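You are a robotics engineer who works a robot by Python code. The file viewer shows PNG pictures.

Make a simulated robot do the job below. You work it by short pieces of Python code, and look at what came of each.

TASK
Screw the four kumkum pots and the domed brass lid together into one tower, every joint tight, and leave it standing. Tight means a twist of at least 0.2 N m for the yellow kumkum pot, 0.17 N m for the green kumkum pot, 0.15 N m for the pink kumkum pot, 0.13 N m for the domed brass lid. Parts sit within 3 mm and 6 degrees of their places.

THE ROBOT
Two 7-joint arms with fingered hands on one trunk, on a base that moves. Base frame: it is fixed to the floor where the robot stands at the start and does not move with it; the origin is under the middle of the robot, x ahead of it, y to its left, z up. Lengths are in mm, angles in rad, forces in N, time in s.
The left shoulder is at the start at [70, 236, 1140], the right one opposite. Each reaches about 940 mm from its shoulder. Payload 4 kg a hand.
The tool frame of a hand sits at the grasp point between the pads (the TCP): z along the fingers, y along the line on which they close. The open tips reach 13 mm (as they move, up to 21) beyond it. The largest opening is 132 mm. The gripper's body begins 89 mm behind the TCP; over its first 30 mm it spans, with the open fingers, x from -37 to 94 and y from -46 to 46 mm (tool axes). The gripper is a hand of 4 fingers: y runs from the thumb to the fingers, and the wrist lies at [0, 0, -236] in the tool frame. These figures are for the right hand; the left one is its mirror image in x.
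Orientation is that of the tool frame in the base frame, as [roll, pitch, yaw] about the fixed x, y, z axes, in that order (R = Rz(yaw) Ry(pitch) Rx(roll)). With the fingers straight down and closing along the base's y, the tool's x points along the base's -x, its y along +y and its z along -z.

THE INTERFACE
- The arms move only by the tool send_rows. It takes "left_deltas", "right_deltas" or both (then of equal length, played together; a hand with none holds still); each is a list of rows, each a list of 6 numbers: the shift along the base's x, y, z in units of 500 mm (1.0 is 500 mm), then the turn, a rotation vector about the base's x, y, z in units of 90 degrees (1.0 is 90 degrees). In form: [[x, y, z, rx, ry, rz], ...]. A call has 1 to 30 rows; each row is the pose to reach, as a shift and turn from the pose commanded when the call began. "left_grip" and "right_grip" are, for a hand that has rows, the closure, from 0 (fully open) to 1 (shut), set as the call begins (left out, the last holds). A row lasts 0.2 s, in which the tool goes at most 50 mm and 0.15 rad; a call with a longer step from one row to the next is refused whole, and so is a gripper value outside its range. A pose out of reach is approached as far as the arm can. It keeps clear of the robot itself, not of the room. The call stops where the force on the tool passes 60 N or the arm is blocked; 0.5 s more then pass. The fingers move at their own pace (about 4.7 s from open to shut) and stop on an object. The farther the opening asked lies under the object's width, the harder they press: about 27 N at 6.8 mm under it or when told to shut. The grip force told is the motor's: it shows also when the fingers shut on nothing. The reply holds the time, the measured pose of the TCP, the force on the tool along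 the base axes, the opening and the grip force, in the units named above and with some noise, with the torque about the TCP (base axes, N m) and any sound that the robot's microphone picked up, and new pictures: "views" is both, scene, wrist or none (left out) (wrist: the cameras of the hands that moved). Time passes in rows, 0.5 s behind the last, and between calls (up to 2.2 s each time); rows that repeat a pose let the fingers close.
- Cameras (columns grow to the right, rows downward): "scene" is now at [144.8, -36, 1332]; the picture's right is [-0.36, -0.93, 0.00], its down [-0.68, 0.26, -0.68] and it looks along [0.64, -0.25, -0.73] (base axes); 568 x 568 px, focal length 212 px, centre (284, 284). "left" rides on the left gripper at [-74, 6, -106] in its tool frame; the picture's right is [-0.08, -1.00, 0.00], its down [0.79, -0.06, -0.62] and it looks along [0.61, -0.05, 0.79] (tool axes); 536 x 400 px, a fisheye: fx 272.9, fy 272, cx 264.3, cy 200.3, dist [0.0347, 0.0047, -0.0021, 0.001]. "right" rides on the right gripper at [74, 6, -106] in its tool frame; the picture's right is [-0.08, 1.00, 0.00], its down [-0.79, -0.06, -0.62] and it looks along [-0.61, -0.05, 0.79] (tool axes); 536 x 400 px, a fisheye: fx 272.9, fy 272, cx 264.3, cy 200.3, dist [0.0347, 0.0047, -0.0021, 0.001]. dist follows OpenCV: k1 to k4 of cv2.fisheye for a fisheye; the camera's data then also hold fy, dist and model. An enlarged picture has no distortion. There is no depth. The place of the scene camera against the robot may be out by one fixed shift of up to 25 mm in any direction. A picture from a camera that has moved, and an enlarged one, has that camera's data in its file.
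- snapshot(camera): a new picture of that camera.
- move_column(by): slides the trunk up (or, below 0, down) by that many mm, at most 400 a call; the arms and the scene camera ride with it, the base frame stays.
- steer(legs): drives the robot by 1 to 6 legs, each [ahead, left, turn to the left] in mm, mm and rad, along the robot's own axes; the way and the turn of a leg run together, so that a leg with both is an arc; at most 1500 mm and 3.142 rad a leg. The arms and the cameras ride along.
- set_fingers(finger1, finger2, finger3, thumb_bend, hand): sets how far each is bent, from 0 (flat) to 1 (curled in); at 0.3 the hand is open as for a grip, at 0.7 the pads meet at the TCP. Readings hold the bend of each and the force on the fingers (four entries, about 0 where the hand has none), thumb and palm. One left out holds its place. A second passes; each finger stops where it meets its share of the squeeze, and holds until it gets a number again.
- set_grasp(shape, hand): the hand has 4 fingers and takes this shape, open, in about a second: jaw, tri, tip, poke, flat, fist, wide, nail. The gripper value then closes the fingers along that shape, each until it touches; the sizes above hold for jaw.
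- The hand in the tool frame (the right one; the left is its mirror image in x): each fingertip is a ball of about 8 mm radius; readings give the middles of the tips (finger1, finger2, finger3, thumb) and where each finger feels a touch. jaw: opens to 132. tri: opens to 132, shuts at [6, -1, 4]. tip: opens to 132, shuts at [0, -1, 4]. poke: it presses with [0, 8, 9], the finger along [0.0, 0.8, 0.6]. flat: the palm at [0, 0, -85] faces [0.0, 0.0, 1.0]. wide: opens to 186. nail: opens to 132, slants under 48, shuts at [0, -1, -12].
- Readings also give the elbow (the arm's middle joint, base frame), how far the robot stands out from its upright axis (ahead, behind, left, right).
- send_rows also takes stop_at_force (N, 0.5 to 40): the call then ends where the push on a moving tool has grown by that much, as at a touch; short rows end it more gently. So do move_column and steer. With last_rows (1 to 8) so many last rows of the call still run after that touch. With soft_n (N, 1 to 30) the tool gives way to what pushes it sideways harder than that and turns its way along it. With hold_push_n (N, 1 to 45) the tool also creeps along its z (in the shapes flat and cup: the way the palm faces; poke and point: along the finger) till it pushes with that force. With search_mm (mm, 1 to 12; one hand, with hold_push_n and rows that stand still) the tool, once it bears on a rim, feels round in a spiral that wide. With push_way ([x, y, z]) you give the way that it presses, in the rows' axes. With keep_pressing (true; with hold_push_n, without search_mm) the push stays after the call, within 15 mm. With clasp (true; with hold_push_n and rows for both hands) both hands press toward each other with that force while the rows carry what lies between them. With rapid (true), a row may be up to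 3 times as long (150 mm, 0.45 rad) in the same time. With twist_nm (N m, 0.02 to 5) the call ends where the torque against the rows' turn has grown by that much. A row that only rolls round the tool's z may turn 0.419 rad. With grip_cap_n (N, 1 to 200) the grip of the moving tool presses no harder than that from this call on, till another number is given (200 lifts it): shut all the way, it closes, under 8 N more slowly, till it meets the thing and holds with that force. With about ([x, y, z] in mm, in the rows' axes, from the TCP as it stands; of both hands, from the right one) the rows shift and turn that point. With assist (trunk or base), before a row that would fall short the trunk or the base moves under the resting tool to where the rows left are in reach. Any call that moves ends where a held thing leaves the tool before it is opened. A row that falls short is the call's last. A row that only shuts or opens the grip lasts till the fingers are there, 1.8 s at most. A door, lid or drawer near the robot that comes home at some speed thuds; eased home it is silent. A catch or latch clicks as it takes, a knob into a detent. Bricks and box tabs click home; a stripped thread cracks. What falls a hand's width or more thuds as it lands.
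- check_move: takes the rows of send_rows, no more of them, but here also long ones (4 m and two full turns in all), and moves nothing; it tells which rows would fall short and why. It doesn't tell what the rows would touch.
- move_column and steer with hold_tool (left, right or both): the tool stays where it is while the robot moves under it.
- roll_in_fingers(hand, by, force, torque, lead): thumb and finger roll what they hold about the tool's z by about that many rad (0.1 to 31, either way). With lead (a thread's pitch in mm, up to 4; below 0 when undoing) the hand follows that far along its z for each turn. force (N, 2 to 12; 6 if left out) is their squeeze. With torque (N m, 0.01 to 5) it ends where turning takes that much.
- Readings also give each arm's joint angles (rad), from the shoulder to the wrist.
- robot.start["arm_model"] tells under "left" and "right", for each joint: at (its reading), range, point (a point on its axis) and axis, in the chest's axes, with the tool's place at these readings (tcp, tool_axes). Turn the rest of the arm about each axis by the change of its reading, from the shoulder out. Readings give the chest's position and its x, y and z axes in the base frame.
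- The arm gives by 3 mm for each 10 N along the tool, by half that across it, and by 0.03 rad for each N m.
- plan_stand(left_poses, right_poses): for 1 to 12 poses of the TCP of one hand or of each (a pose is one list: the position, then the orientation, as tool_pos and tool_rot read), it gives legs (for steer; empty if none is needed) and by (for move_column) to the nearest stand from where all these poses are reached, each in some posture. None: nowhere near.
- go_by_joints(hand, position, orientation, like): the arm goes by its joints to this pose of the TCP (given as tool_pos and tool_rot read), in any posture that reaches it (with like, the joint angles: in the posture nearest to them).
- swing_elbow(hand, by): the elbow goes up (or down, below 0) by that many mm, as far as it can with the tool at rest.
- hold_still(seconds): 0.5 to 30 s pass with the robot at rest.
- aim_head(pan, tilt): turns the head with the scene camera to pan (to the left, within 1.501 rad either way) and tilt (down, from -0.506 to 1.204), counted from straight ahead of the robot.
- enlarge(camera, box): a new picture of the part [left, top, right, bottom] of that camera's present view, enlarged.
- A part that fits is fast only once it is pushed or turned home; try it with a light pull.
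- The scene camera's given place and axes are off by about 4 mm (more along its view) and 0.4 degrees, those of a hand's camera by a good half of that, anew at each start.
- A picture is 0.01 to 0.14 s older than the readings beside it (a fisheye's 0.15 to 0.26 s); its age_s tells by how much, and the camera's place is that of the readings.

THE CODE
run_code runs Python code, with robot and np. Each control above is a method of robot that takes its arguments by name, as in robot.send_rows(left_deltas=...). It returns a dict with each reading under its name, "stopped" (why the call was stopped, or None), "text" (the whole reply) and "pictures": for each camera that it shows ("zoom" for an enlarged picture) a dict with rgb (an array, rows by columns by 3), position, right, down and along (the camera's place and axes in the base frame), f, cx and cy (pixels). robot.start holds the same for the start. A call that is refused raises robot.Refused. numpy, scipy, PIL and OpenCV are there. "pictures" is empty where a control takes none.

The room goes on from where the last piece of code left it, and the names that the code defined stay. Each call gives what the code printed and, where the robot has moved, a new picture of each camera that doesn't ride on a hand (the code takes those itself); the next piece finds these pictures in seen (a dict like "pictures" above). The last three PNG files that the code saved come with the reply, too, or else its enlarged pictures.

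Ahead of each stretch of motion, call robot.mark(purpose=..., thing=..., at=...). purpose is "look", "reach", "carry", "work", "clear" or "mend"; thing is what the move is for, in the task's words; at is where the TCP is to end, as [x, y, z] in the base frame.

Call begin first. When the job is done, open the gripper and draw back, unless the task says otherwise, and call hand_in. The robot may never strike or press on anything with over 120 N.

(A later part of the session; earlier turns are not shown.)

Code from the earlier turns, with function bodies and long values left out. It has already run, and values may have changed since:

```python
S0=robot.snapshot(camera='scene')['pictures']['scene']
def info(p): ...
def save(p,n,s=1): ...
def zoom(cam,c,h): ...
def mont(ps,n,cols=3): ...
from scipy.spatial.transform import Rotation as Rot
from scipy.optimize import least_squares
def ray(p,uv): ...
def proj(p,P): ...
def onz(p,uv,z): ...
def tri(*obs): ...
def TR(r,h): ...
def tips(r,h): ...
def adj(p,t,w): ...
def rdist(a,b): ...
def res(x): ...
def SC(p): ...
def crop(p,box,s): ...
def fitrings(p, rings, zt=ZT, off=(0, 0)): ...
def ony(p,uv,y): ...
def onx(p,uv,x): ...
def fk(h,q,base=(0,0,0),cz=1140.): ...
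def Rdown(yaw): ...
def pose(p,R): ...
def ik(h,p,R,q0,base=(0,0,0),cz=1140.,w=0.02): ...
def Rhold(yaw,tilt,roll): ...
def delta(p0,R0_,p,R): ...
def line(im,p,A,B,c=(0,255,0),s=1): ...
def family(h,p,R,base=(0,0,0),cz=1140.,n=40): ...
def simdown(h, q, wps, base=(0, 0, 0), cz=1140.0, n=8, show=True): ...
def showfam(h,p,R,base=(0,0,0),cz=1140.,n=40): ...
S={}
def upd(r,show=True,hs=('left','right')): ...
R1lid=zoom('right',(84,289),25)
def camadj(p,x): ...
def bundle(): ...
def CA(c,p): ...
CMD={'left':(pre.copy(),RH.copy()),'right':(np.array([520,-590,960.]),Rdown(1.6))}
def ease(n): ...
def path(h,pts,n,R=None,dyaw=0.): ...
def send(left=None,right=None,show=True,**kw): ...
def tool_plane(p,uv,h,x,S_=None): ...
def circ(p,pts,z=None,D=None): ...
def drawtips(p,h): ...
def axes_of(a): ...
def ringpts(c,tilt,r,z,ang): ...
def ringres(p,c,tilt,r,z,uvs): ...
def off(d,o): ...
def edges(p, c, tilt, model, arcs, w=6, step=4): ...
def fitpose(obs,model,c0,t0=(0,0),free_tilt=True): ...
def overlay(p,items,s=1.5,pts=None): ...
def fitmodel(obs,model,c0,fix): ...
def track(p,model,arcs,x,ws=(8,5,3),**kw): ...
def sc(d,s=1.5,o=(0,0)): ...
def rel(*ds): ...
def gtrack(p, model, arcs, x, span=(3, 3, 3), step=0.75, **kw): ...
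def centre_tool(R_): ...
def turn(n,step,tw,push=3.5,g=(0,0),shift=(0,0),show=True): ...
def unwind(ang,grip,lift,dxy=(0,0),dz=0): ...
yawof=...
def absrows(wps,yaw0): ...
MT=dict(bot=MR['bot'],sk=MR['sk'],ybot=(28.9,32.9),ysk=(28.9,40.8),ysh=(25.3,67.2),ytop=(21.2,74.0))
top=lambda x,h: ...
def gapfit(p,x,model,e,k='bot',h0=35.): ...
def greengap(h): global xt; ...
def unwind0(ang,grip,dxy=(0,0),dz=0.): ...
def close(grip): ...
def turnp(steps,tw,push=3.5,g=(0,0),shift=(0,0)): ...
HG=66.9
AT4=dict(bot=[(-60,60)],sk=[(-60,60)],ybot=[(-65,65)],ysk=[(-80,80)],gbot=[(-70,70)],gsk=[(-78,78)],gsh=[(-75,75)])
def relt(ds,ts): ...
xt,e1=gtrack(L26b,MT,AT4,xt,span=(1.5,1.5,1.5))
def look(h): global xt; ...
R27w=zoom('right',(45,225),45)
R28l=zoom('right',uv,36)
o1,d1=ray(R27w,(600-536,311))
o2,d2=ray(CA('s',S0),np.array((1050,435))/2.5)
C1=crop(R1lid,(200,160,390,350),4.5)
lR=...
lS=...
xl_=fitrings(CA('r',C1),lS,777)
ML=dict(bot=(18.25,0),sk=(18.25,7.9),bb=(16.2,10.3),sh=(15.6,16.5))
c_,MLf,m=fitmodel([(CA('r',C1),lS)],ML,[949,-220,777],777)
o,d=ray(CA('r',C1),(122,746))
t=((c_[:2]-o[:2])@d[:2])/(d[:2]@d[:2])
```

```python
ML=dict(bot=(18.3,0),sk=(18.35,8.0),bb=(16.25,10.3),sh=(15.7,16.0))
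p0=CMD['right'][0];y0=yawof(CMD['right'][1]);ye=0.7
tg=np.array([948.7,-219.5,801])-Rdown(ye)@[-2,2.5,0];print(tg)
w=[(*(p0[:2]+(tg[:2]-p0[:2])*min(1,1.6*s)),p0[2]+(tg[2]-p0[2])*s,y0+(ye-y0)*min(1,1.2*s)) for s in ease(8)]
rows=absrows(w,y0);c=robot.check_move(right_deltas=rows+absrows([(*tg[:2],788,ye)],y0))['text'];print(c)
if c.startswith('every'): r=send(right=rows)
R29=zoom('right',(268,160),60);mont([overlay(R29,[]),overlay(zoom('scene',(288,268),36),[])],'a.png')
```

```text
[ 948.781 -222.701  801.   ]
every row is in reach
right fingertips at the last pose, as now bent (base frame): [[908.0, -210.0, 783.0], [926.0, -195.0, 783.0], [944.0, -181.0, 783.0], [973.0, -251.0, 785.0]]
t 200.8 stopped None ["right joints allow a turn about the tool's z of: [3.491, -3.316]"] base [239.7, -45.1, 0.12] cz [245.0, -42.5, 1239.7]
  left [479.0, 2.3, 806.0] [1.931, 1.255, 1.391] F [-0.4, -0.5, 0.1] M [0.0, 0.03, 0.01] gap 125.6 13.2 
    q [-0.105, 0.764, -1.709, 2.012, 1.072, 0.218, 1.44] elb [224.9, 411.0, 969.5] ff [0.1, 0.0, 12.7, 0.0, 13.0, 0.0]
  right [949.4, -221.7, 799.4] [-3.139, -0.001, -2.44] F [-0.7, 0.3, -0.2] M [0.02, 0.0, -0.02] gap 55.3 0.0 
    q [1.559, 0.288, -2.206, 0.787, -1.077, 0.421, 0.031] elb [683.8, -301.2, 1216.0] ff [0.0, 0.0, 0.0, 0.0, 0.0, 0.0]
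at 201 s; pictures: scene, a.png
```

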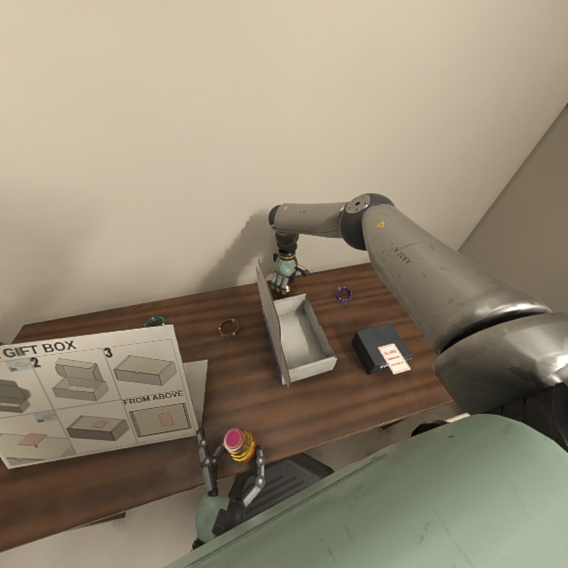

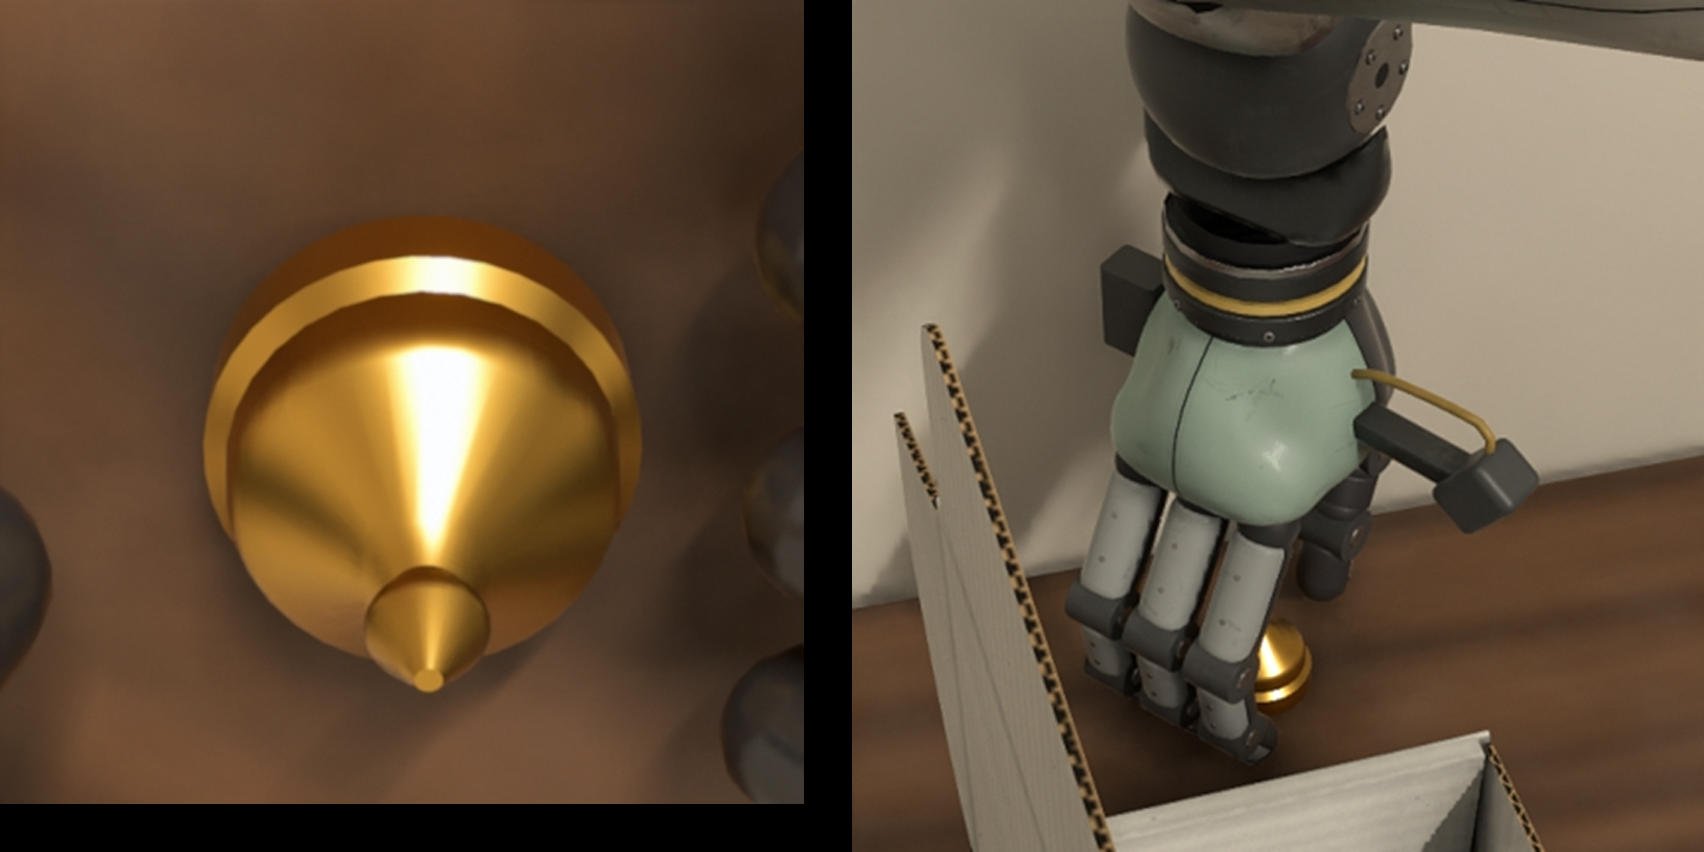

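```python
lR2=sc(dict(bot=[(280,268),(350,225),(422,213),(495,225),(565,268)],sk=[(204,445),(232,352),(315,280),(423,256),(530,280),(612,352),(642,445)],bb=[(227,465),(255,375),(325,314),(424,292),(520,314),(595,378),(621,465)],sh=[(236,520),(275,605),(350,652),(505,652),(575,608),(616,520)]))
xl,m=fitpose([(R29,lR2)],ML,[949,-220,777],free_tilt=False);p_,R_=TR(S,'right')
ALR=dict(bot=[(-50,50)],sk=[(-100,100)],bb=[(-85,85)],sh=[(105,155),(-155,-105)])
xl,el=track(R29,ML,ALR,xl,ws=(3,2.5),free_tilt=False)
o,d=ray(R29,np.array((429,680))/1.5);t=((xl[:2]-o[:2])@d[:2])/(d[:2]@d[:2]);TIPH=(o+t*d)[2]-xl[2];print('tip',o+t*d,TIPH)
gt=R_.T@(top(xl,13)-p_);print(gt)
dxy=(R_@[gt[0]+3,gt[1]-2.5,0])[:2];print(dxy)
if np.hypot(*dxy)<6:
    rows=rel(*[(dxy[0],dxy[1],-z) for z in (2.5,5,6.5,8,9.2,10.4,11.6,12.8,14)])+rel((dxy[0],dxy[1],-14+1.5))
    z0=S['right_tool_pos'][2]
    r=send(right=rows[:-1],stop_at_force=2);print(z0,S['right_fingertips'],S.get('right_touch'))
    R30=zoom('right',(268,170),60);xl2,el=gtrack(R30,ML,ALR,xl,span=(2.25,2.25,2.25),free_tilt=False);p_,R_=TR(S,'right');print(R_.T@(xl2[:3]-p_))
    mont([overlay(R30,[],pts=[el])],'a.png')
```

```text
[ 948.987 -218.84   771.657    0.       0.   ] 0.055
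tip [ 949.04  -218.907  809.791] 38.1337402248962
[-1.545  2.489 14.735]
[-1.104 -0.947]
t 202.2 stopped stopped in row 5 (right hand): the force on the tool changed by as much as was asked; the commanded pose now lies on the row's line, as far along as the tool got ["right joints allow a turn about the tool's z of: [3.491, -3.316]", "stopped in row 5 (right hand): the force on the tool changed by as much as was asked; the commanded pose now lies on the row's line, as far along as the tool got"] base [239.7, -45.1, 0.12] cz [244.8, -42.4, 1239.7]
  left [479.0, 2.3, 806.0] [1.93, 1.255, 1.39] F [-0.5, 0.6, 0.0] M [0.04, 0.01, -0.04] gap 125.6 12.9 
    q [-0.105, 0.764, -1.709, 2.012, 1.072, 0.218, 1.44] elb [224.9, 411.0, 969.5] ff [0.0, 0.0, 12.7, 0.0, 13.1, 0.1]
  right [948.3, -223.3, 794.9] [-3.139, -0.001, -2.44] F [-0.7, 0.6, 0.7] M [-0.02, 0.02, 0.0] gap 55.1 0.1 
    q [1.55, 0.29, -2.204, 0.787, -1.07, 0.415, 0.033] elb [687.1, -305.0, 1214.7] ff [0.4, 0.1, 0.0, 0.0, 0.0, 0.0]
799.4 [[22.6, 35.7, 5.0], [0.2, 36.3, 5.2], [-22.8, 34.6, 4.2], [-0.1, -37.2, 2.2]] [[22.0, 36.2, 14.5], None, None, None]
[ 949.267 -217.958  776.206    0.       0.   ] 0.048
[-4.205  3.505 18.681]
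at 202 s; pictures: scene, a.png
```

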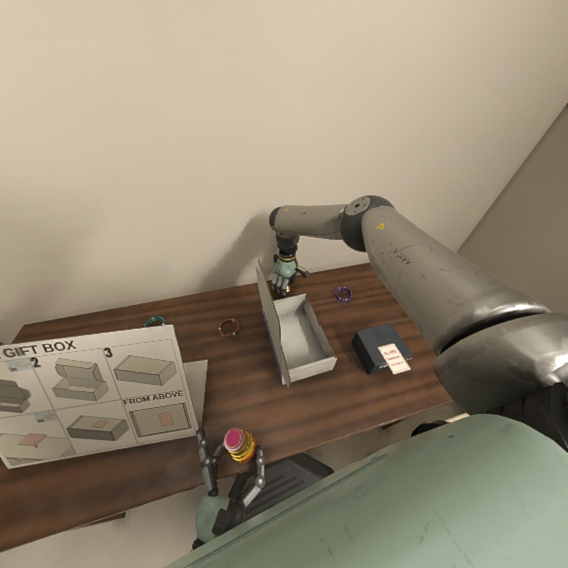

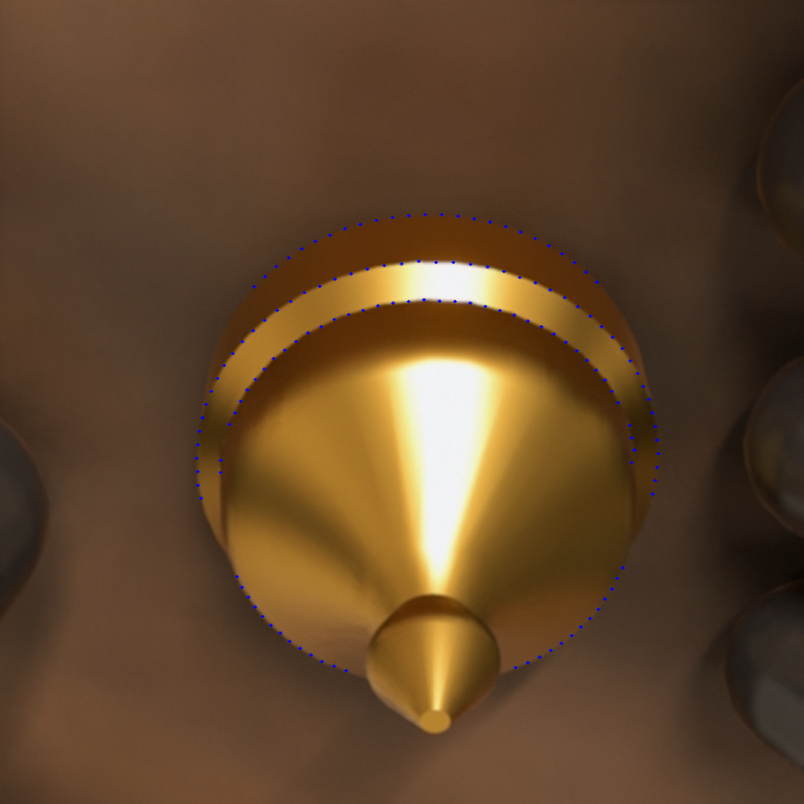

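```python
d=(R_@[-1.0,0.9,0])[:2]
r=send(right=rel(*[(d[0],d[1],2.8)]*6),right_grip=0.95,grip_cap_n=13)
print(S['right_fingertips'],S.get('right_touch'))
R31=zoom('right',(268,170),70);p_,R_=TR(S,'right')
xl3,el=gtrack(R31,ML,dict(bot=[(-10,50)],sk=[(-10,75)],bb=[(-10,70)],sh=[(115,155),(-155,-115)]),xl2,span=(2.25,2.25,2.25));print(R_.T@(xl3[:3]-p_))
if S['right_gripper_force']>10 and np.hypot(*xl3[3:])<.1:
    robot.mark(purpose='carry',thing='domed brass lid',at=[480,5,934])
    p0=CMD['right'][0];y0=yawof(CMD['right'][1])
    w=[(p0[0]-14*s*s,p0[1]-12*s*s,p0[2]+(915-p0[2])*s,y0) for s in (.06,.18,.38,.62,.83,.95,1)]
    r=send(right=absrows(w,y0));print(S['right_fingertips'],S.get('right_touch'))
R32=zoom('right',(268,170),70)
mont([overlay(R31,[],pts=[el]),overlay(R32,[])],'a.png')
```

```text
t 203.6 stopped None ["right joints allow a turn about the tool's z of: [3.491, -3.316]"] base [239.7, -45.1, 0.12] cz [244.6, -42.4, 1239.7]
  left [478.9, 2.3, 806.0] [1.93, 1.255, 1.39] F [-0.3, 1.4, 0.1] M [-0.02, -0.02, -0.05] gap 125.6 12.0 
    q [-0.105, 0.764, -1.709, 2.012, 1.072, 0.218, 1.44] elb [224.9, 411.0, 969.5] ff [0.0, 0.0, 12.8, 0.1, 13.0, 0.0]
  right [947.9, -221.6, 798.1] [-3.137, 0.0, -2.44] F [0.2, -0.3, 2.2] M [0.04, 0.0, 0.04] gap 24.2 5.4 
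    q [1.557, 0.293, -2.201, 0.798, -1.077, 0.412, 0.037] elb [686.7, -301.0, 1217.3] ff [0.1, 4.4, 0.1, 0.1, 4.9, 0.1]
[[23.1, 15.5, 4.0], [0.4, 24.0, 5.7], [-22.9, 15.8, 4.0], [-0.2, -22.1, 4.3]] [None, [-1.1, 18.6, 9.0], None, [-0.1, -16.6, 5.9]]
[ 950.674 -219.981  776.491   -0.011   -0.   ] 0.04
[-3.164 -0.455 21.611]
at 204 s; pictures: scene, a.png
```

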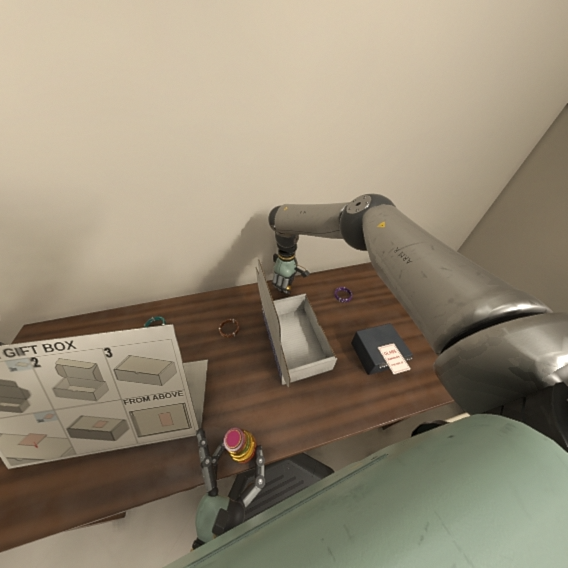

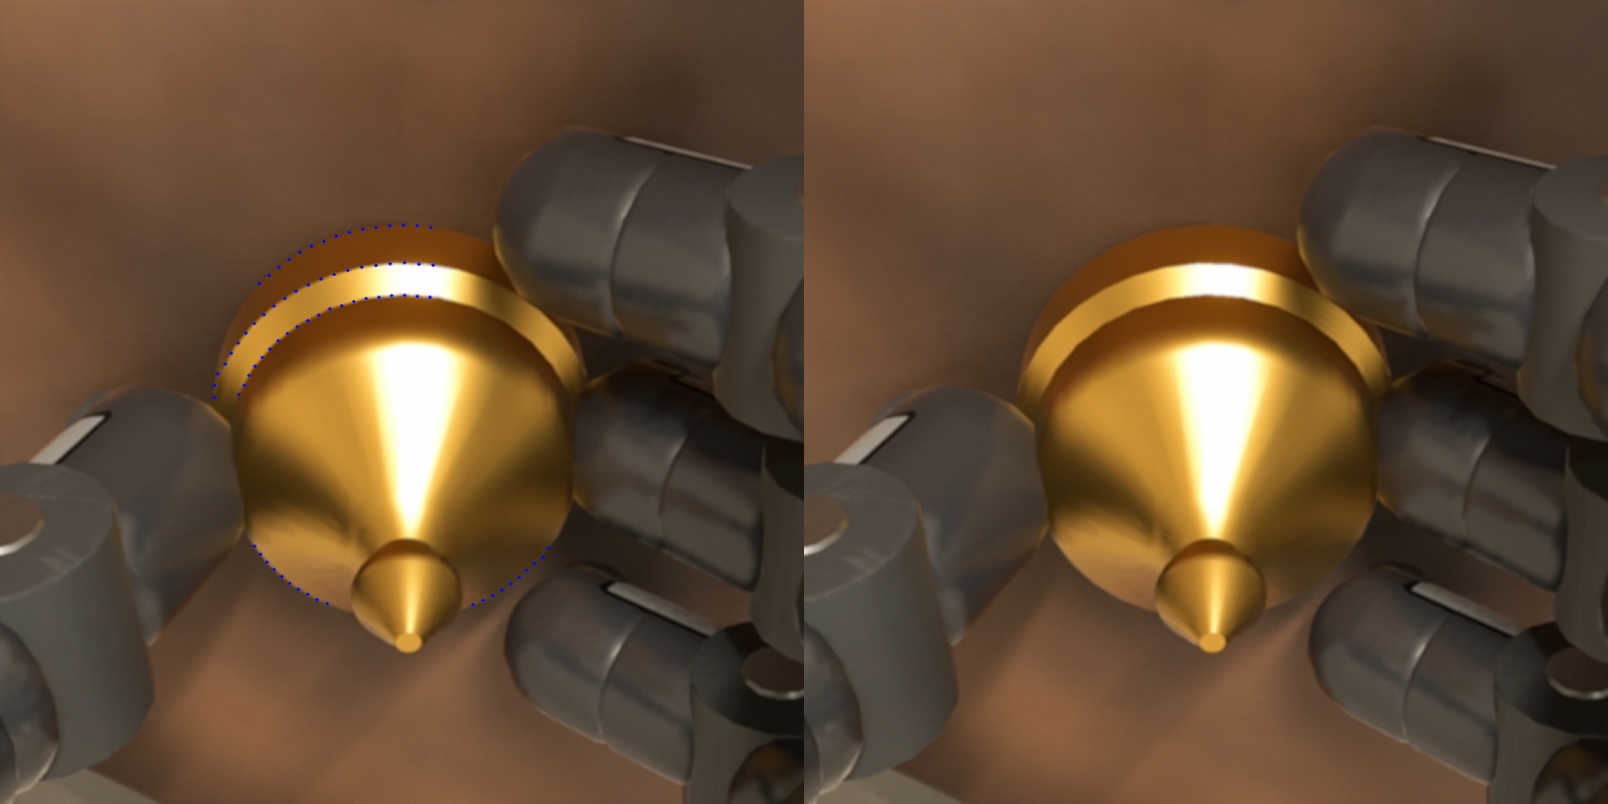

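```python
robot.mark(purpose='carry',thing='domed brass lid',at=[480,5,934])
r=send(right=rel((0,0,2),(0,0,6),(0,0,11)));print(S['right_fingertips'],S.get('right_touch'))
ALH=dict(bot=[(-20,55)],sk=[(-60,75)],bb=[(-60,70)],sh=[(115,155),(-155,-115)])
def lidpose(x0_):
    p=zoom('right',(268,170),70);p_,R_=TR(S,'right')
    x,e=gtrack(p,ML,ALH,np.r_[p_+R_@x0_,0,0],span=(2.25,2.25,2.25));print('in tool',R_.T@(x[:3]-p_),R_.T@[x[3],x[4],1]);return p,x,e
R32,xl4,el=lidpose(np.array([-3.2,0,22]))
mont([overlay(R31,[]),overlay(R32,[(xl4,dict(t=(.9,38.1)))],pts=[el])],'a.png')
```

```text
t 204.7 stopped None ["right joints allow a turn about the tool's z of: [3.491, -3.316]"] base [239.7, -45.1, 0.12] cz [244.9, -42.4, 1239.7]
  left [478.9, 2.3, 806.0] [1.932, 1.255, 1.392] F [0.8, 0.3, 0.3] M [0.02, 0.02, 0.03] gap 125.6 12.6 
    q [-0.105, 0.764, -1.709, 2.012, 1.072, 0.218, 1.44] elb [224.9, 411.0, 969.5] ff [0.0, 0.0, 12.6, 0.1, 13.1, 0.0]
  right [947.0, -221.3, 808.8] [-3.138, 0.0, -2.443] F [0.2, 0.9, 0.3] M [-0.02, 0.02, 0.03] gap 20.9 10.1 
    q [1.578, 0.304, -2.192, 0.824, -1.093, 0.405, 0.04] elb [686.0, -304.6, 1225.0] ff [0.1, 6.3, 0.0, 0.0, 6.1, 0.0]
[[23.1, 14.2, 4.2], [0.4, 24.0, 5.7], [-23.6, 14.4, 4.3], [0.0, -21.1, 4.1]] [None, [-1.2, 19.4, 7.9], None, [-0.7, -14.6, 6.5]]
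[ 949.35  -218.562  786.123   -0.025    0.022] 0.043
in tool [-3.56   0.667 22.675] [ 0.005  0.03  -1.   ]
at 205 s; pictures: scene, a.png
```

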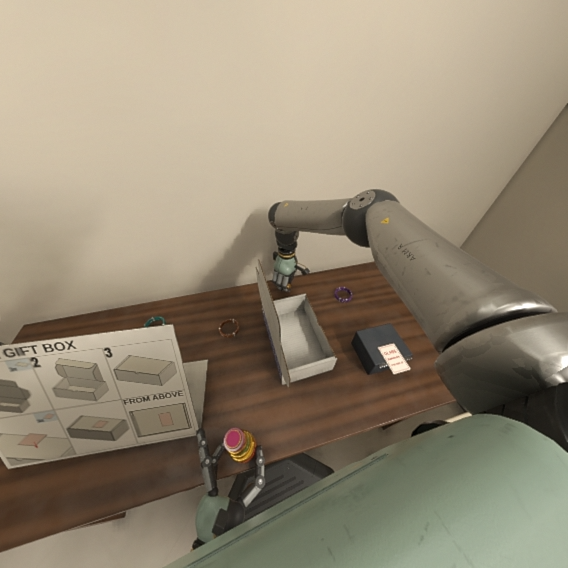

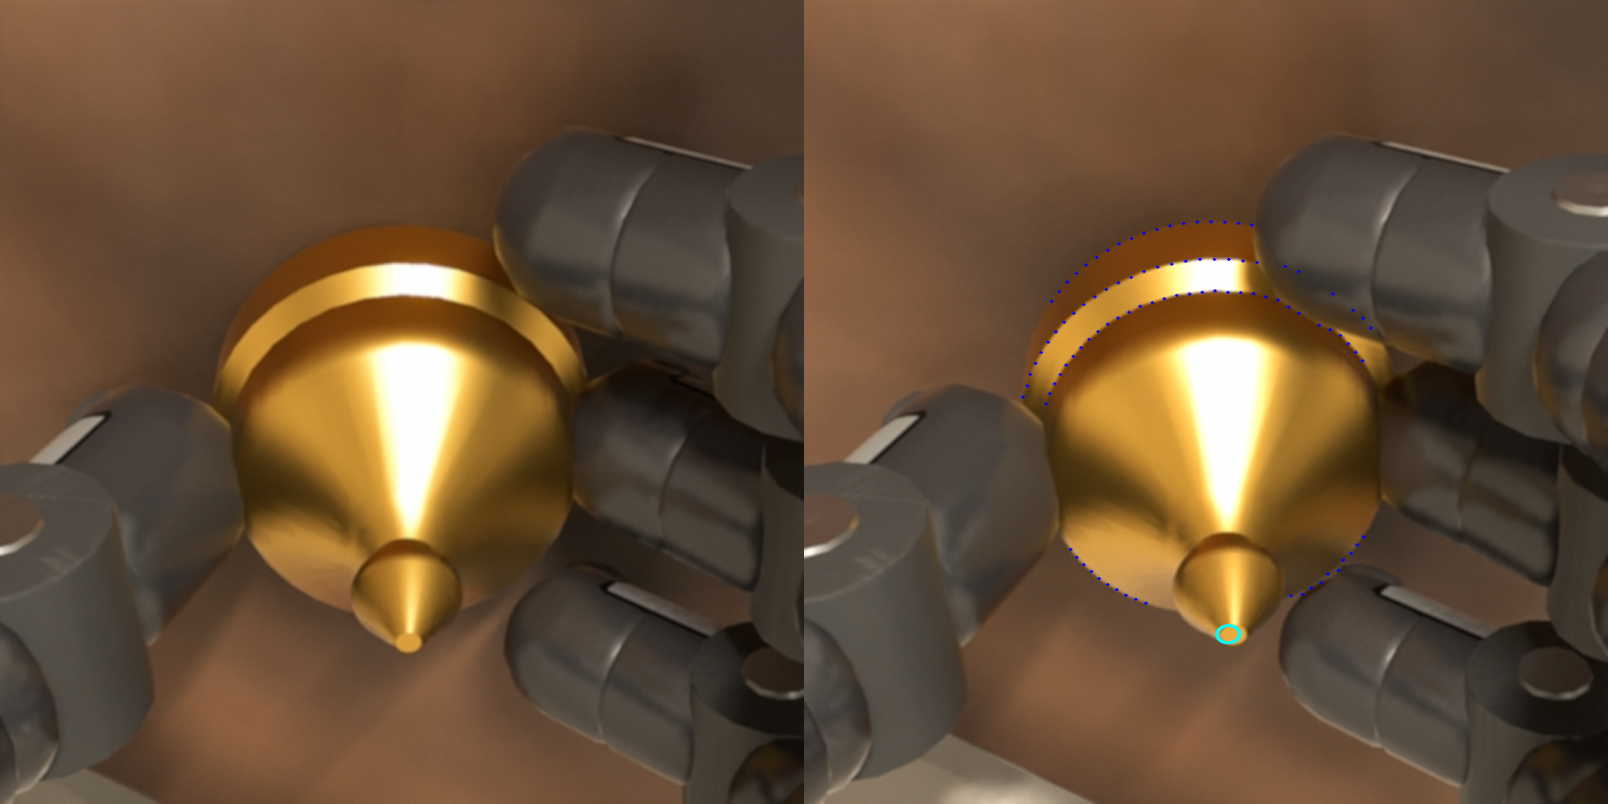

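```python
r=send(right=rel((0,0,5),(0,0,12),(0,0,19),(0,0,24)));print(S['right_fingertips'],S.get('right_touch'))
ALH=dict(bot=[(-10,55)],sk=[(-5,75)],bb=[(-5,70)],sh=[(115,165),(-150,-115)])
R33,xl5,el=lidpose(np.array([-3.5,.7,22.7]));p_,R_=TR(S,'right');it=R_.T@(xl5[:3]-p_)
if it[2]<23.6 and np.hypot(*xl5[3:])<.08:
    p0=CMD['right'][0];y0=yawof(CMD['right'][1])
    w=[(p0[0]-14*s*s,p0[1]-18*s*s,p0[2]+(915-p0[2])*s,y0) for s in ease(6)]
    r=send(right=absrows(w,y0));print(S['right_fingertips'],S.get('right_touch'))
R34,xl6,el2=lidpose(it)
mont([overlay(R33,[(xl5,dict(t=(.9,38.1)))],pts=[el]),overlay(R34,[(xl6,dict(t=(.9,38.1)))],pts=[el2])],'a.png')
```

```text
t 205.8 stopped None ["right joints allow a turn about the tool's z of: [3.316, -3.316]"] base [239.7, -45.1, 0.12] cz [244.8, -42.5, 1239.7]
  left [478.9, 2.3, 806.0] [1.93, 1.255, 1.391] F [-0.6, 0.1, -0.8] M [-0.06, 0.0, 0.0] gap 125.6 12.8 
    q [-0.105, 0.764, -1.709, 2.012, 1.072, 0.218, 1.44] elb [224.9, 411.0, 969.5] ff [0.0, 0.0, 12.7, 0.0, 13.0, 0.1]
  right [948.3, -221.3, 832.5] [-3.138, 0.001, -2.441] F [0.1, -0.4, 0.6] M [0.01, 0.0, -0.03] gap 18.8 12.8 
    q [1.625, 0.326, -2.175, 0.871, -1.129, 0.401, 0.042] elb [686.2, -314.5, 1243.7] ff [0.0, 9.6, 0.0, 0.1, 9.2, 0.1]
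[[22.8, 10.6, 2.7], [0.3, 24.3, 7.4], [-23.8, 10.5, 2.9], [0.8, -19.3, 3.0]] [None, [-1.7, 20.1, 7.4], None, [-0.3, -13.3, 5.6]]
[ 947.673 -217.769  809.25    -0.053    0.042] 0.033
in tool [-1.773  3.187 23.24 ] [ 0.013  0.063 -1.   ]
t 207.4 stopped None ["right joints allow a turn about the tool's z of: [2.967, -3.316]"] base [239.7, -45.1, 0.12] cz [244.6, -42.8, 1239.7]
  left [478.9, 2.1, 806.0] [1.93, 1.255, 1.391] F [-0.6, -1.1, -0.3] M [-0.01, 0.02, -0.01] gap 125.6 12.9 
    q [-0.105, 0.764, -1.709, 2.012, 1.07, 0.218, 1.44] elb [224.9, 411.0, 969.5] ff [0.0, 0.0, 12.7, 0.1, 13.0, 0.0]
  right [933.5, -239.0, 915.0] [3.141, 0.006, -2.442] F [-1.2, -0.5, -0.1] M [0.0, 0.0, -0.02] gap 18.8 13.2 
    q [1.787, 0.45, -2.117, 1.07, -1.251, 0.384, 0.049] elb [674.8, -355.3, 1294.0] ff [0.0, 9.6, 0.1, 0.1, 9.2, 0.0]
[[22.8, 10.6, 2.7], [0.3, 24.3, 7.4], [-23.8, 10.5, 2.9], [0.8, -19.3, 3.0]] [None, [-0.9, 20.1, 8.6], None, [-0.2, -12.8, 6.7]]
[ 934.267 -234.286  893.426   -0.035    0.027] 0.05
in tool [-3.493  3.1   21.597] [ 0.003  0.044 -1.   ]
at 207 s; pictures: scene, a.png
```

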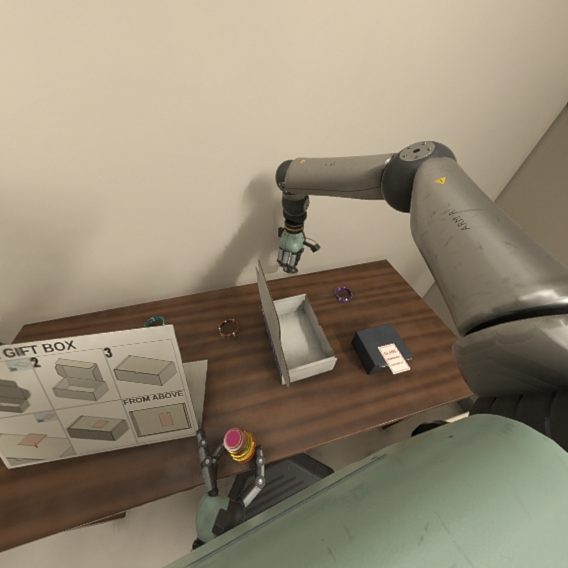

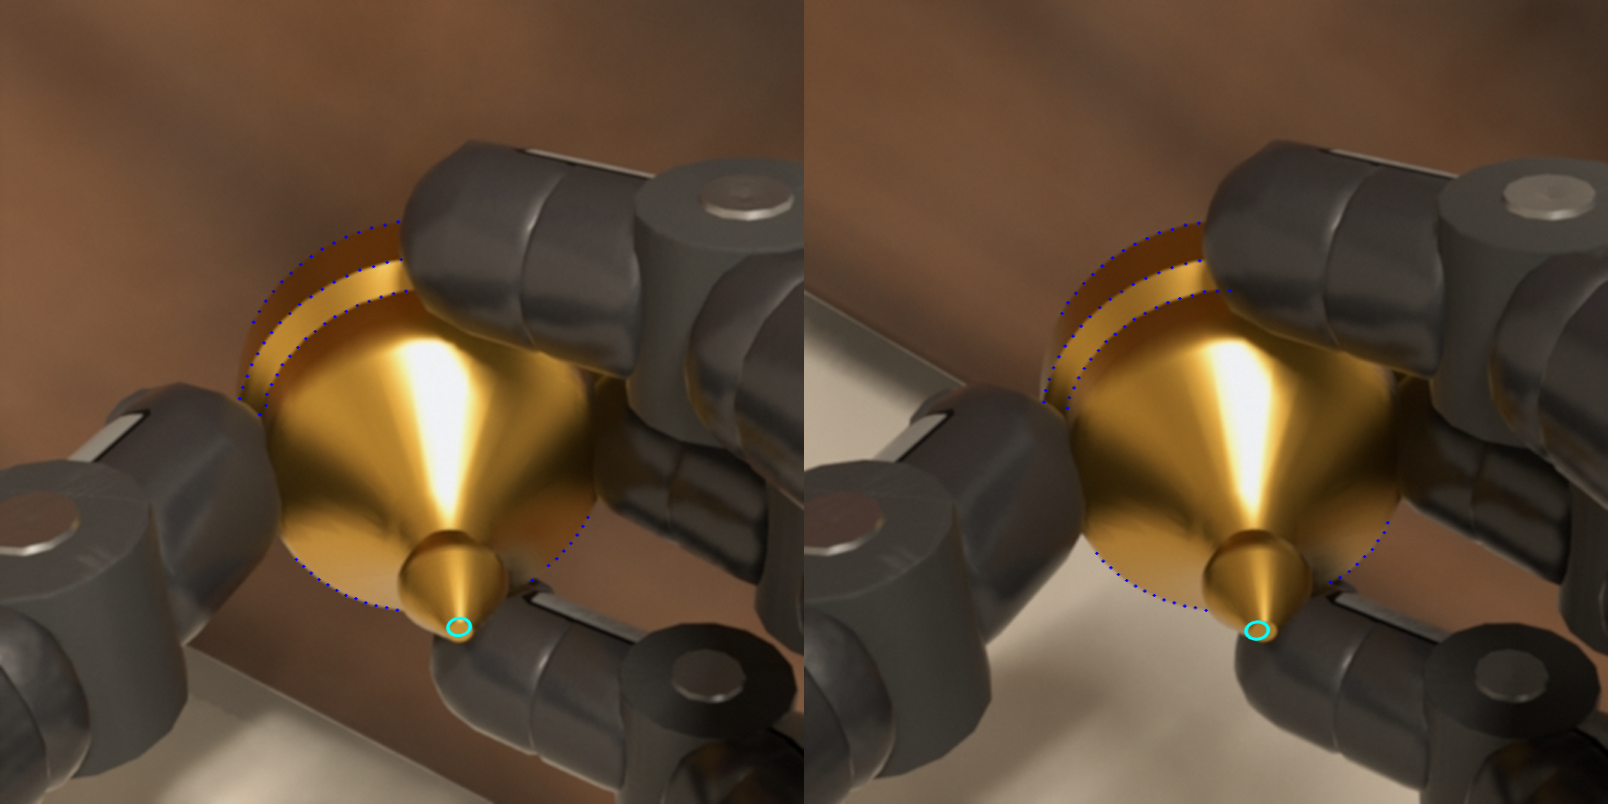

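```python
r=upd(robot.steer(legs=[[-222,53,-0.115]],hold_tool='left'))
CMD['right']=TR(S,'right');p0=CMD['right'][0];y0=yawof(CMD['right'][1])
assert not r['stopped'] and S['right_gripper_force']>10 and S['right_finger forces'][1]>5
def poly(pts,ss):
    pts=np.array(pts,float);d=np.r_[0,np.cumsum(np.linalg.norm(np.diff(pts,axis=0),axis=1))]
    return [np.array([np.interp(s*d[-1],d,pts[:,k]) for k in range(3)]) for s in ss]
ye=4.5;n=27
w=[(*p,y0+(ye-y0)*(i+1)/n) for i,p in enumerate(poly([p0,[560,-280,935],[480,-268,950],[435,-232,957],[422,-185,960]],ease(n)))]
rows=absrows(w,y0);c=robot.check_move(right_deltas=rows)['text'];print(c)
assert c.startswith('every')
r=send(right=rows);assert not r['stopped']
TK=np.array([481.2,7.1])+np.array(S['left_tool_pos'][:2])-[479,3.7]
Rl_t=Rdown(ye)@Rot.from_rotvec([-0.055,0,0]).as_matrix();print('lid axis',Rl_t@[0,0.055,-1])
tg=np.r_[TK,930]-Rl_t@[-0.5,2.8,19]
rows=path('right',[[422,-120,962],[440,-55,962],tg+[-5,-8,9],tg],11,R=Rl_t)
c=robot.check_move(right_deltas=rows)['text'];print(c)
if c.startswith('every') and np.hypot(*(Rl_t@[0,0.055,-1])[:2])<.01: r=send(right=rows)
R35=zoom('right',(268,160),70);L35b=zoom('left',(275,150),130);S35=zoom('scene',(220,340),18)
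mont([overlay(R35,[]),overlay(S35,[])],'a.png');mont([L35b,robot.enlarge(camera='left',box=[0,0,400,300])['pictures']['zoom']],'b.png')
```

```text
t 212.3 stopped None [] base [22.0, -1.3, 0.002] cz [28.3, -2.9, 1238.3]
  left [484.4, 1.2, 805.2] [1.94, 1.254, 1.392] F [0.1, 1.4, -0.9] M [0.02, -0.03, 0.02] gap 125.6 13.2 
    q [0.201, 0.635, -1.452, 1.857, 0.848, -0.115, 1.696] elb [156.1, 414.5, 948.7] ff [0.0, 0.0, 12.8, 0.1, 12.8, 0.1]
  right [688.9, -280.1, 914.9] [3.138, 0.005, -2.56] F [0.5, -0.1, -0.5] M [-0.01, 0.0, -0.01] gap 18.9 13.1 
    q [1.787, 0.45, -2.117, 1.072, -1.253, 0.386, 0.049] elb [414.9, -364.4, 1296.0] ff [0.1, 10.1, 0.0, 0.0, 10.2, 0.0]
every row is in reach
right fingertips at the last pose, as now bent (base frame): [[435.0, -165.0, 958.0], [445.0, -191.0, 954.0], [426.0, -210.0, 958.0], [402.0, -182.0, 956.0]]
t 218.2 stopped None ["right joints allow a turn about the tool's z of: [5.934, 0.0]"] base [22.1, -1.4, 0.002] cz [25.7, -4.2, 1240.1]
  left [484.4, 1.4, 805.3] [1.94, 1.254, 1.392] F [0.6, -0.2, -0.2] M [-0.01, 0.03, 0.01] gap 125.6 12.4 
    q [0.201, 0.635, -1.452, 1.855, 0.846, -0.115, 1.7] elb [159.5, 415.0, 951.4] ff [0.0, 0.0, 12.7, 0.1, 13.0, 0.0]
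  right [420.6, -186.7, 959.4] [-3.14, 0.001, 1.358] F [-0.5, -0.2, 0.1] M [0.06, 0.01, 0.0] gap 18.9 13.2 
    q [2.185, 0.672, -2.19, 2.321, -1.105, 0.206, -2.953] elb [344.0, -433.3, 1390.6] ff [0.1, 10.0, 0.0, 0.0, 10.2, 0.1]
lid axis [-0.     0.     1.002]
every row is in reach
right fingertips at the last pose, as now bent (base frame): [[496.0, 26.0, 948.0], [506.0, 0.0, 944.0], [487.0, -19.0, 948.0], [463.0, 9.0, 944.0]]
t 220.9 stopped None ["right joints allow a turn about the tool's z of: [5.76, -0.349]"] base [22.1, -1.4, 0.002] cz [26.9, -2.8, 1240.4]
  left [485.7, 2.0, 804.5] [1.94, 1.256, 1.392] F [-0.2, 0.1, -0.2] M [0.0, 0.0, 0.01] gap 125.6 13.1 
    q [0.201, 0.635, -1.452, 1.857, 0.848, -0.115, 1.698] elb [159.5, 415.0, 951.4] ff [0.0, 0.1, 12.7, 0.0, 12.7, 0.0]
  right [481.7, 5.7, 948.2] [3.091, 0.001, 1.356] F [-0.1, -0.2, -0.4] M [-0.04, 0.0, -0.01] gap 18.9 12.9 
    q [2.033, 0.103, -2.033, 1.876, -1.068, 0.274, -2.756] elb [412.5, -245.3, 1384.6] ff [0.1, 10.1, 0.1, 0.0, 10.3, 0.1]
at 221 s; pictures: scene, a.png, b.png
```

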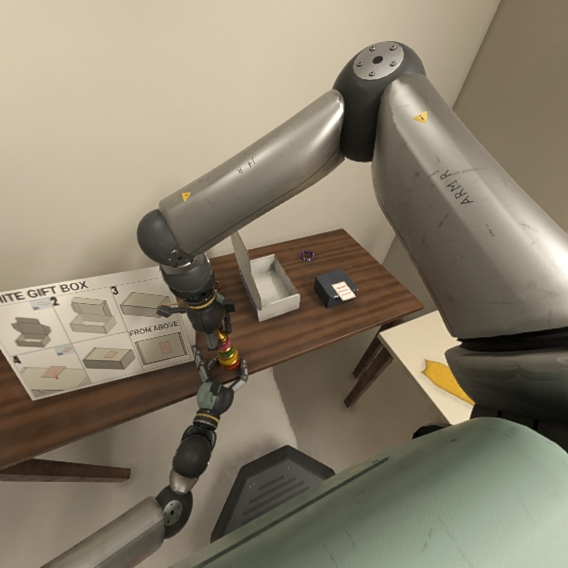

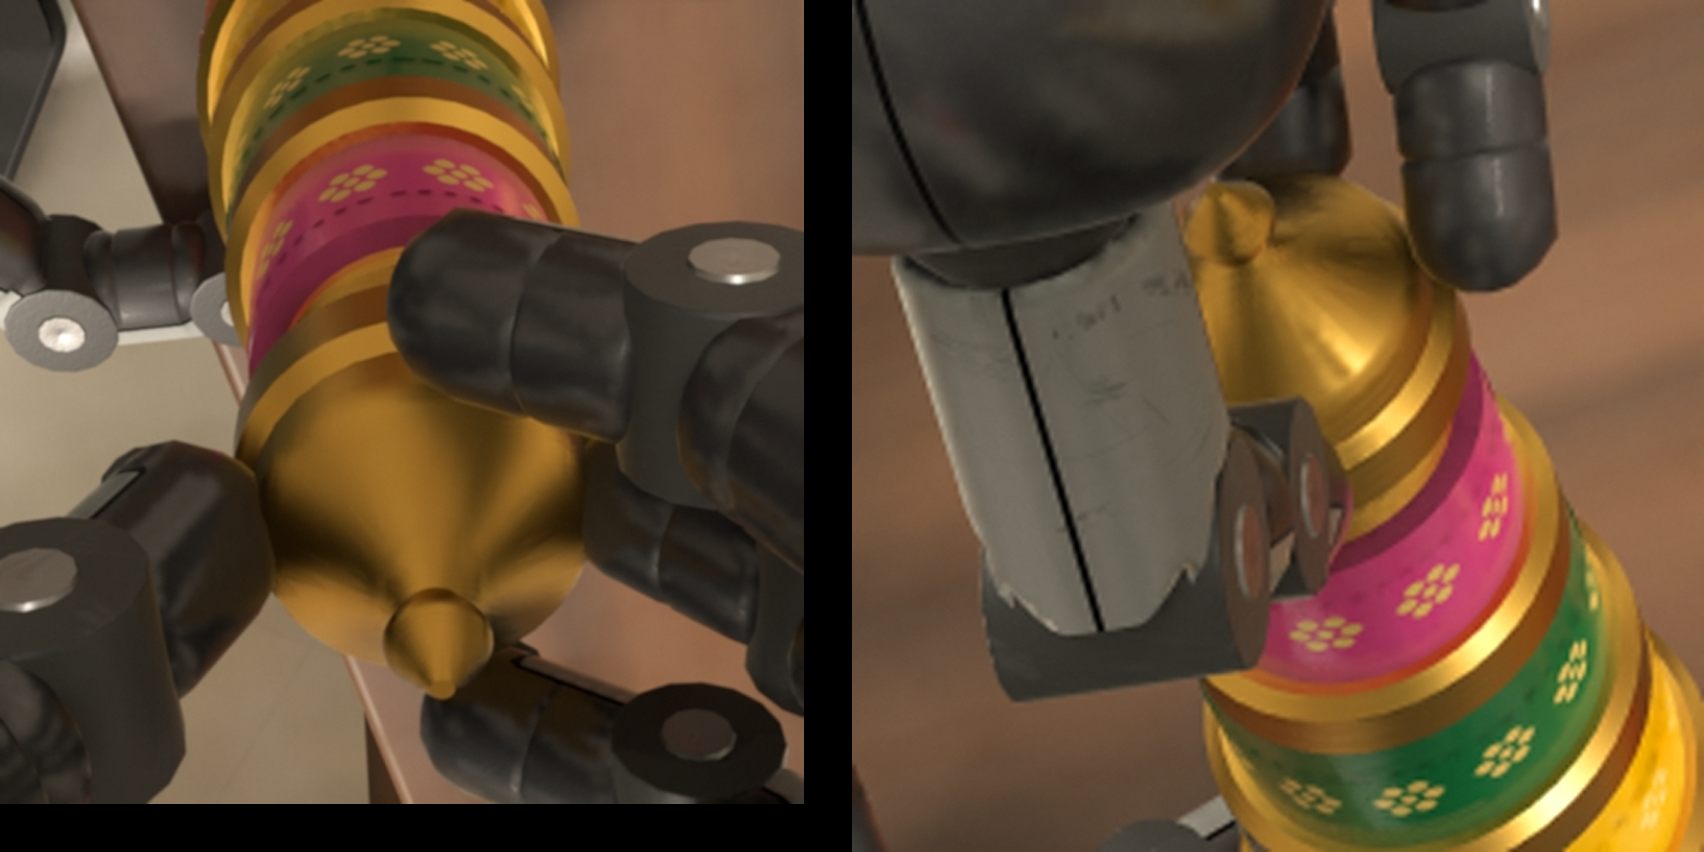

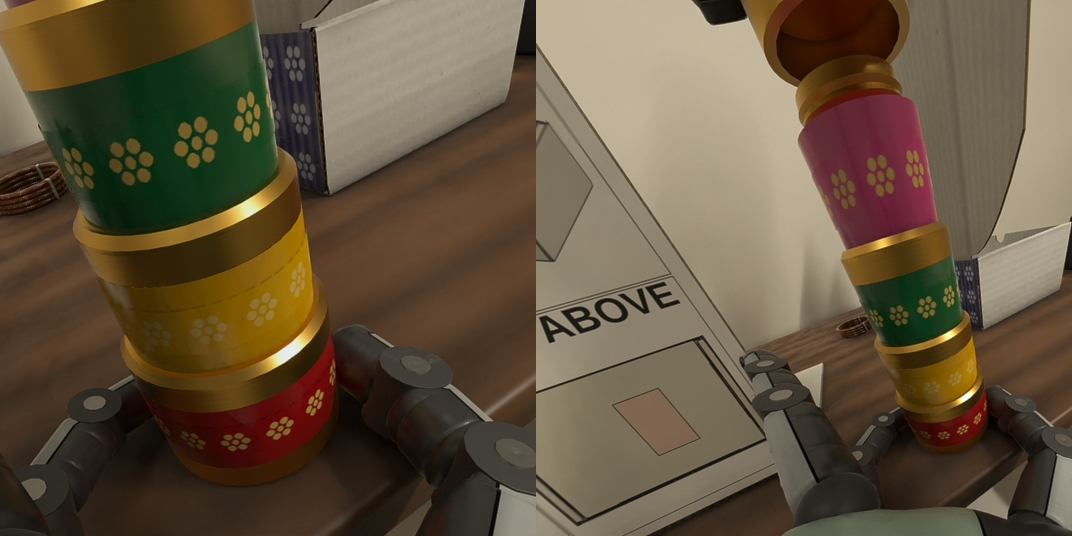

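```python
HP=HG+34.0
MT.update(pbot=(21.8,HP),psk=(21.85,HP+8.0),psh=(18.35,HP+34.0),ptop=(14.2,HP+40.6),pdisc=(13.15,HP+40.7))
xt,e1=gtrack(L35b,MT,AT4,np.r_[xt[:3]+[6,-2,0],0.005,0],span=(3,3,2.25))
tR=sc(dict(psk=[(227,275),(255,185),(320,120),(403,97),(490,121),(550,180)],psh=[(249,355),(272,285),(330,233),(405,214)],gsk=[(210,150),(250,55),(330,6),(390,-3),(470,14),(540,75),(570,150)],pbot=[(340,91),(400,77),(460,89)]))
xtr,m=fitpose([(R35,tR)],MT,[486,2,777],xt[3:],free_tilt=False);print('tower R',xtr,m)
ATR=dict(psk=[(-55,85)],psh=[(5,75)],gsk=[(-85,85)],pbot=[(-35,35)],ysk=[(-90,90)])
xtr,etr=track(R35,MT,ATR,xtr,ws=(3,2.5),free_tilt=False)
p_,R_=TR(S,'right')
def fitlid(p,x,tipuv,ws=(3,2.5)):
    for w in ws:
        e=edges(p,x[:3],x[3:],ML,ALH,w=w);o,d=ray(p,tipuv)
        def f(x):
            r=[]
            for k,uvs in e.items(): r+=ringres(p,x[:3],x[3:5],*ML[k],uvs)
            return r+list(3*np.cross(top(x,38.13)-o,d))
        s=least_squares(f,x,x_scale=[1,1,1,.01,.01],loss='soft_l1',f_scale=.2);x=s.x
    print('lid',x,np.median(np.abs(s.fun)));return x,e
ALH=dict(bot=[(8,55)],sk=[(8,75)],bb=[(8,70)],sh=[(115,160),(-140,-115)])
xl,m=fitpose([(R35,sc(dict(sk=[(236,455),(265,385),(320,340),(385,322)],bb=[(262,460),(290,405),(340,368),(395,353)],bot=[(270,338),(320,302),(385,284)],sh=[(280,600),(320,643),(380,668),(530,635),(575,578)])))],ML,[486,2,926],free_tilt=False)
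xl,el=fitlid(R35,xl,np.array((443,689))/1.5)
print('in tool',R_.T@(xl[:3]-p_),R_.T@[xl[3],xl[4],1]);print('R offset',top(xtr,HP+40.6)-xl[:3],'tilt',xl[3:]-xt[3:])
L35=robot.enlarge(camera='left',box=[0,0,330,120])['pictures']['zoom'];info(L35);print(L35['rgb'].shape)
uv=proj(L35,top(xt,HP+44))[0];print(uv)
mont([overlay(R35,[],pts=[el,etr]),overlay(L35,[(xt,{k:MT[k] for k in('psh','ptop','psk')})],s=2)],'a.png')
```

```text
[490.949   1.627 777.388   0.005   0.004] 0.057
tower R [486.403  -0.43  772.81    0.005   0.004] 0.167
[486.423  -0.361 772.521   0.005   0.004] 0.107
lid [486.153   1.342 926.585  -0.007   0.004] 0.046217121128316815
in tool [-3.287  4.179 21.858] [ 0.001  0.043 -0.999]
R offset [  0.977  -1.143 -12.567] tilt [-0.012 -0.   ]
{'position': array([394.1,  37.1, 888.1]), 'right': array([-0.515, -0.83 , -0.214]), 'down': array([-0.516,  0.5  , -0.696]), 'along': array([ 0.684, -0.248, -0.686]), 'f': 219.8, 'cx': 471.1, 'cy': 471.1, 'age_s': 0.199}
(536, 536, 3)
[349.988  83.683]
at 221 s; pictures: none, as the robot has not moved
```

```python
C35=crop(L35,(250,0,470,220),4)
mont([overlay(R35,[],pts=[el,etr]),overlay(C35,[(xt,{k:MT[k] for k in('psh','ptop')})],s=1)],'d.png')
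```

```text
at 221 s; pictures: d.png
```

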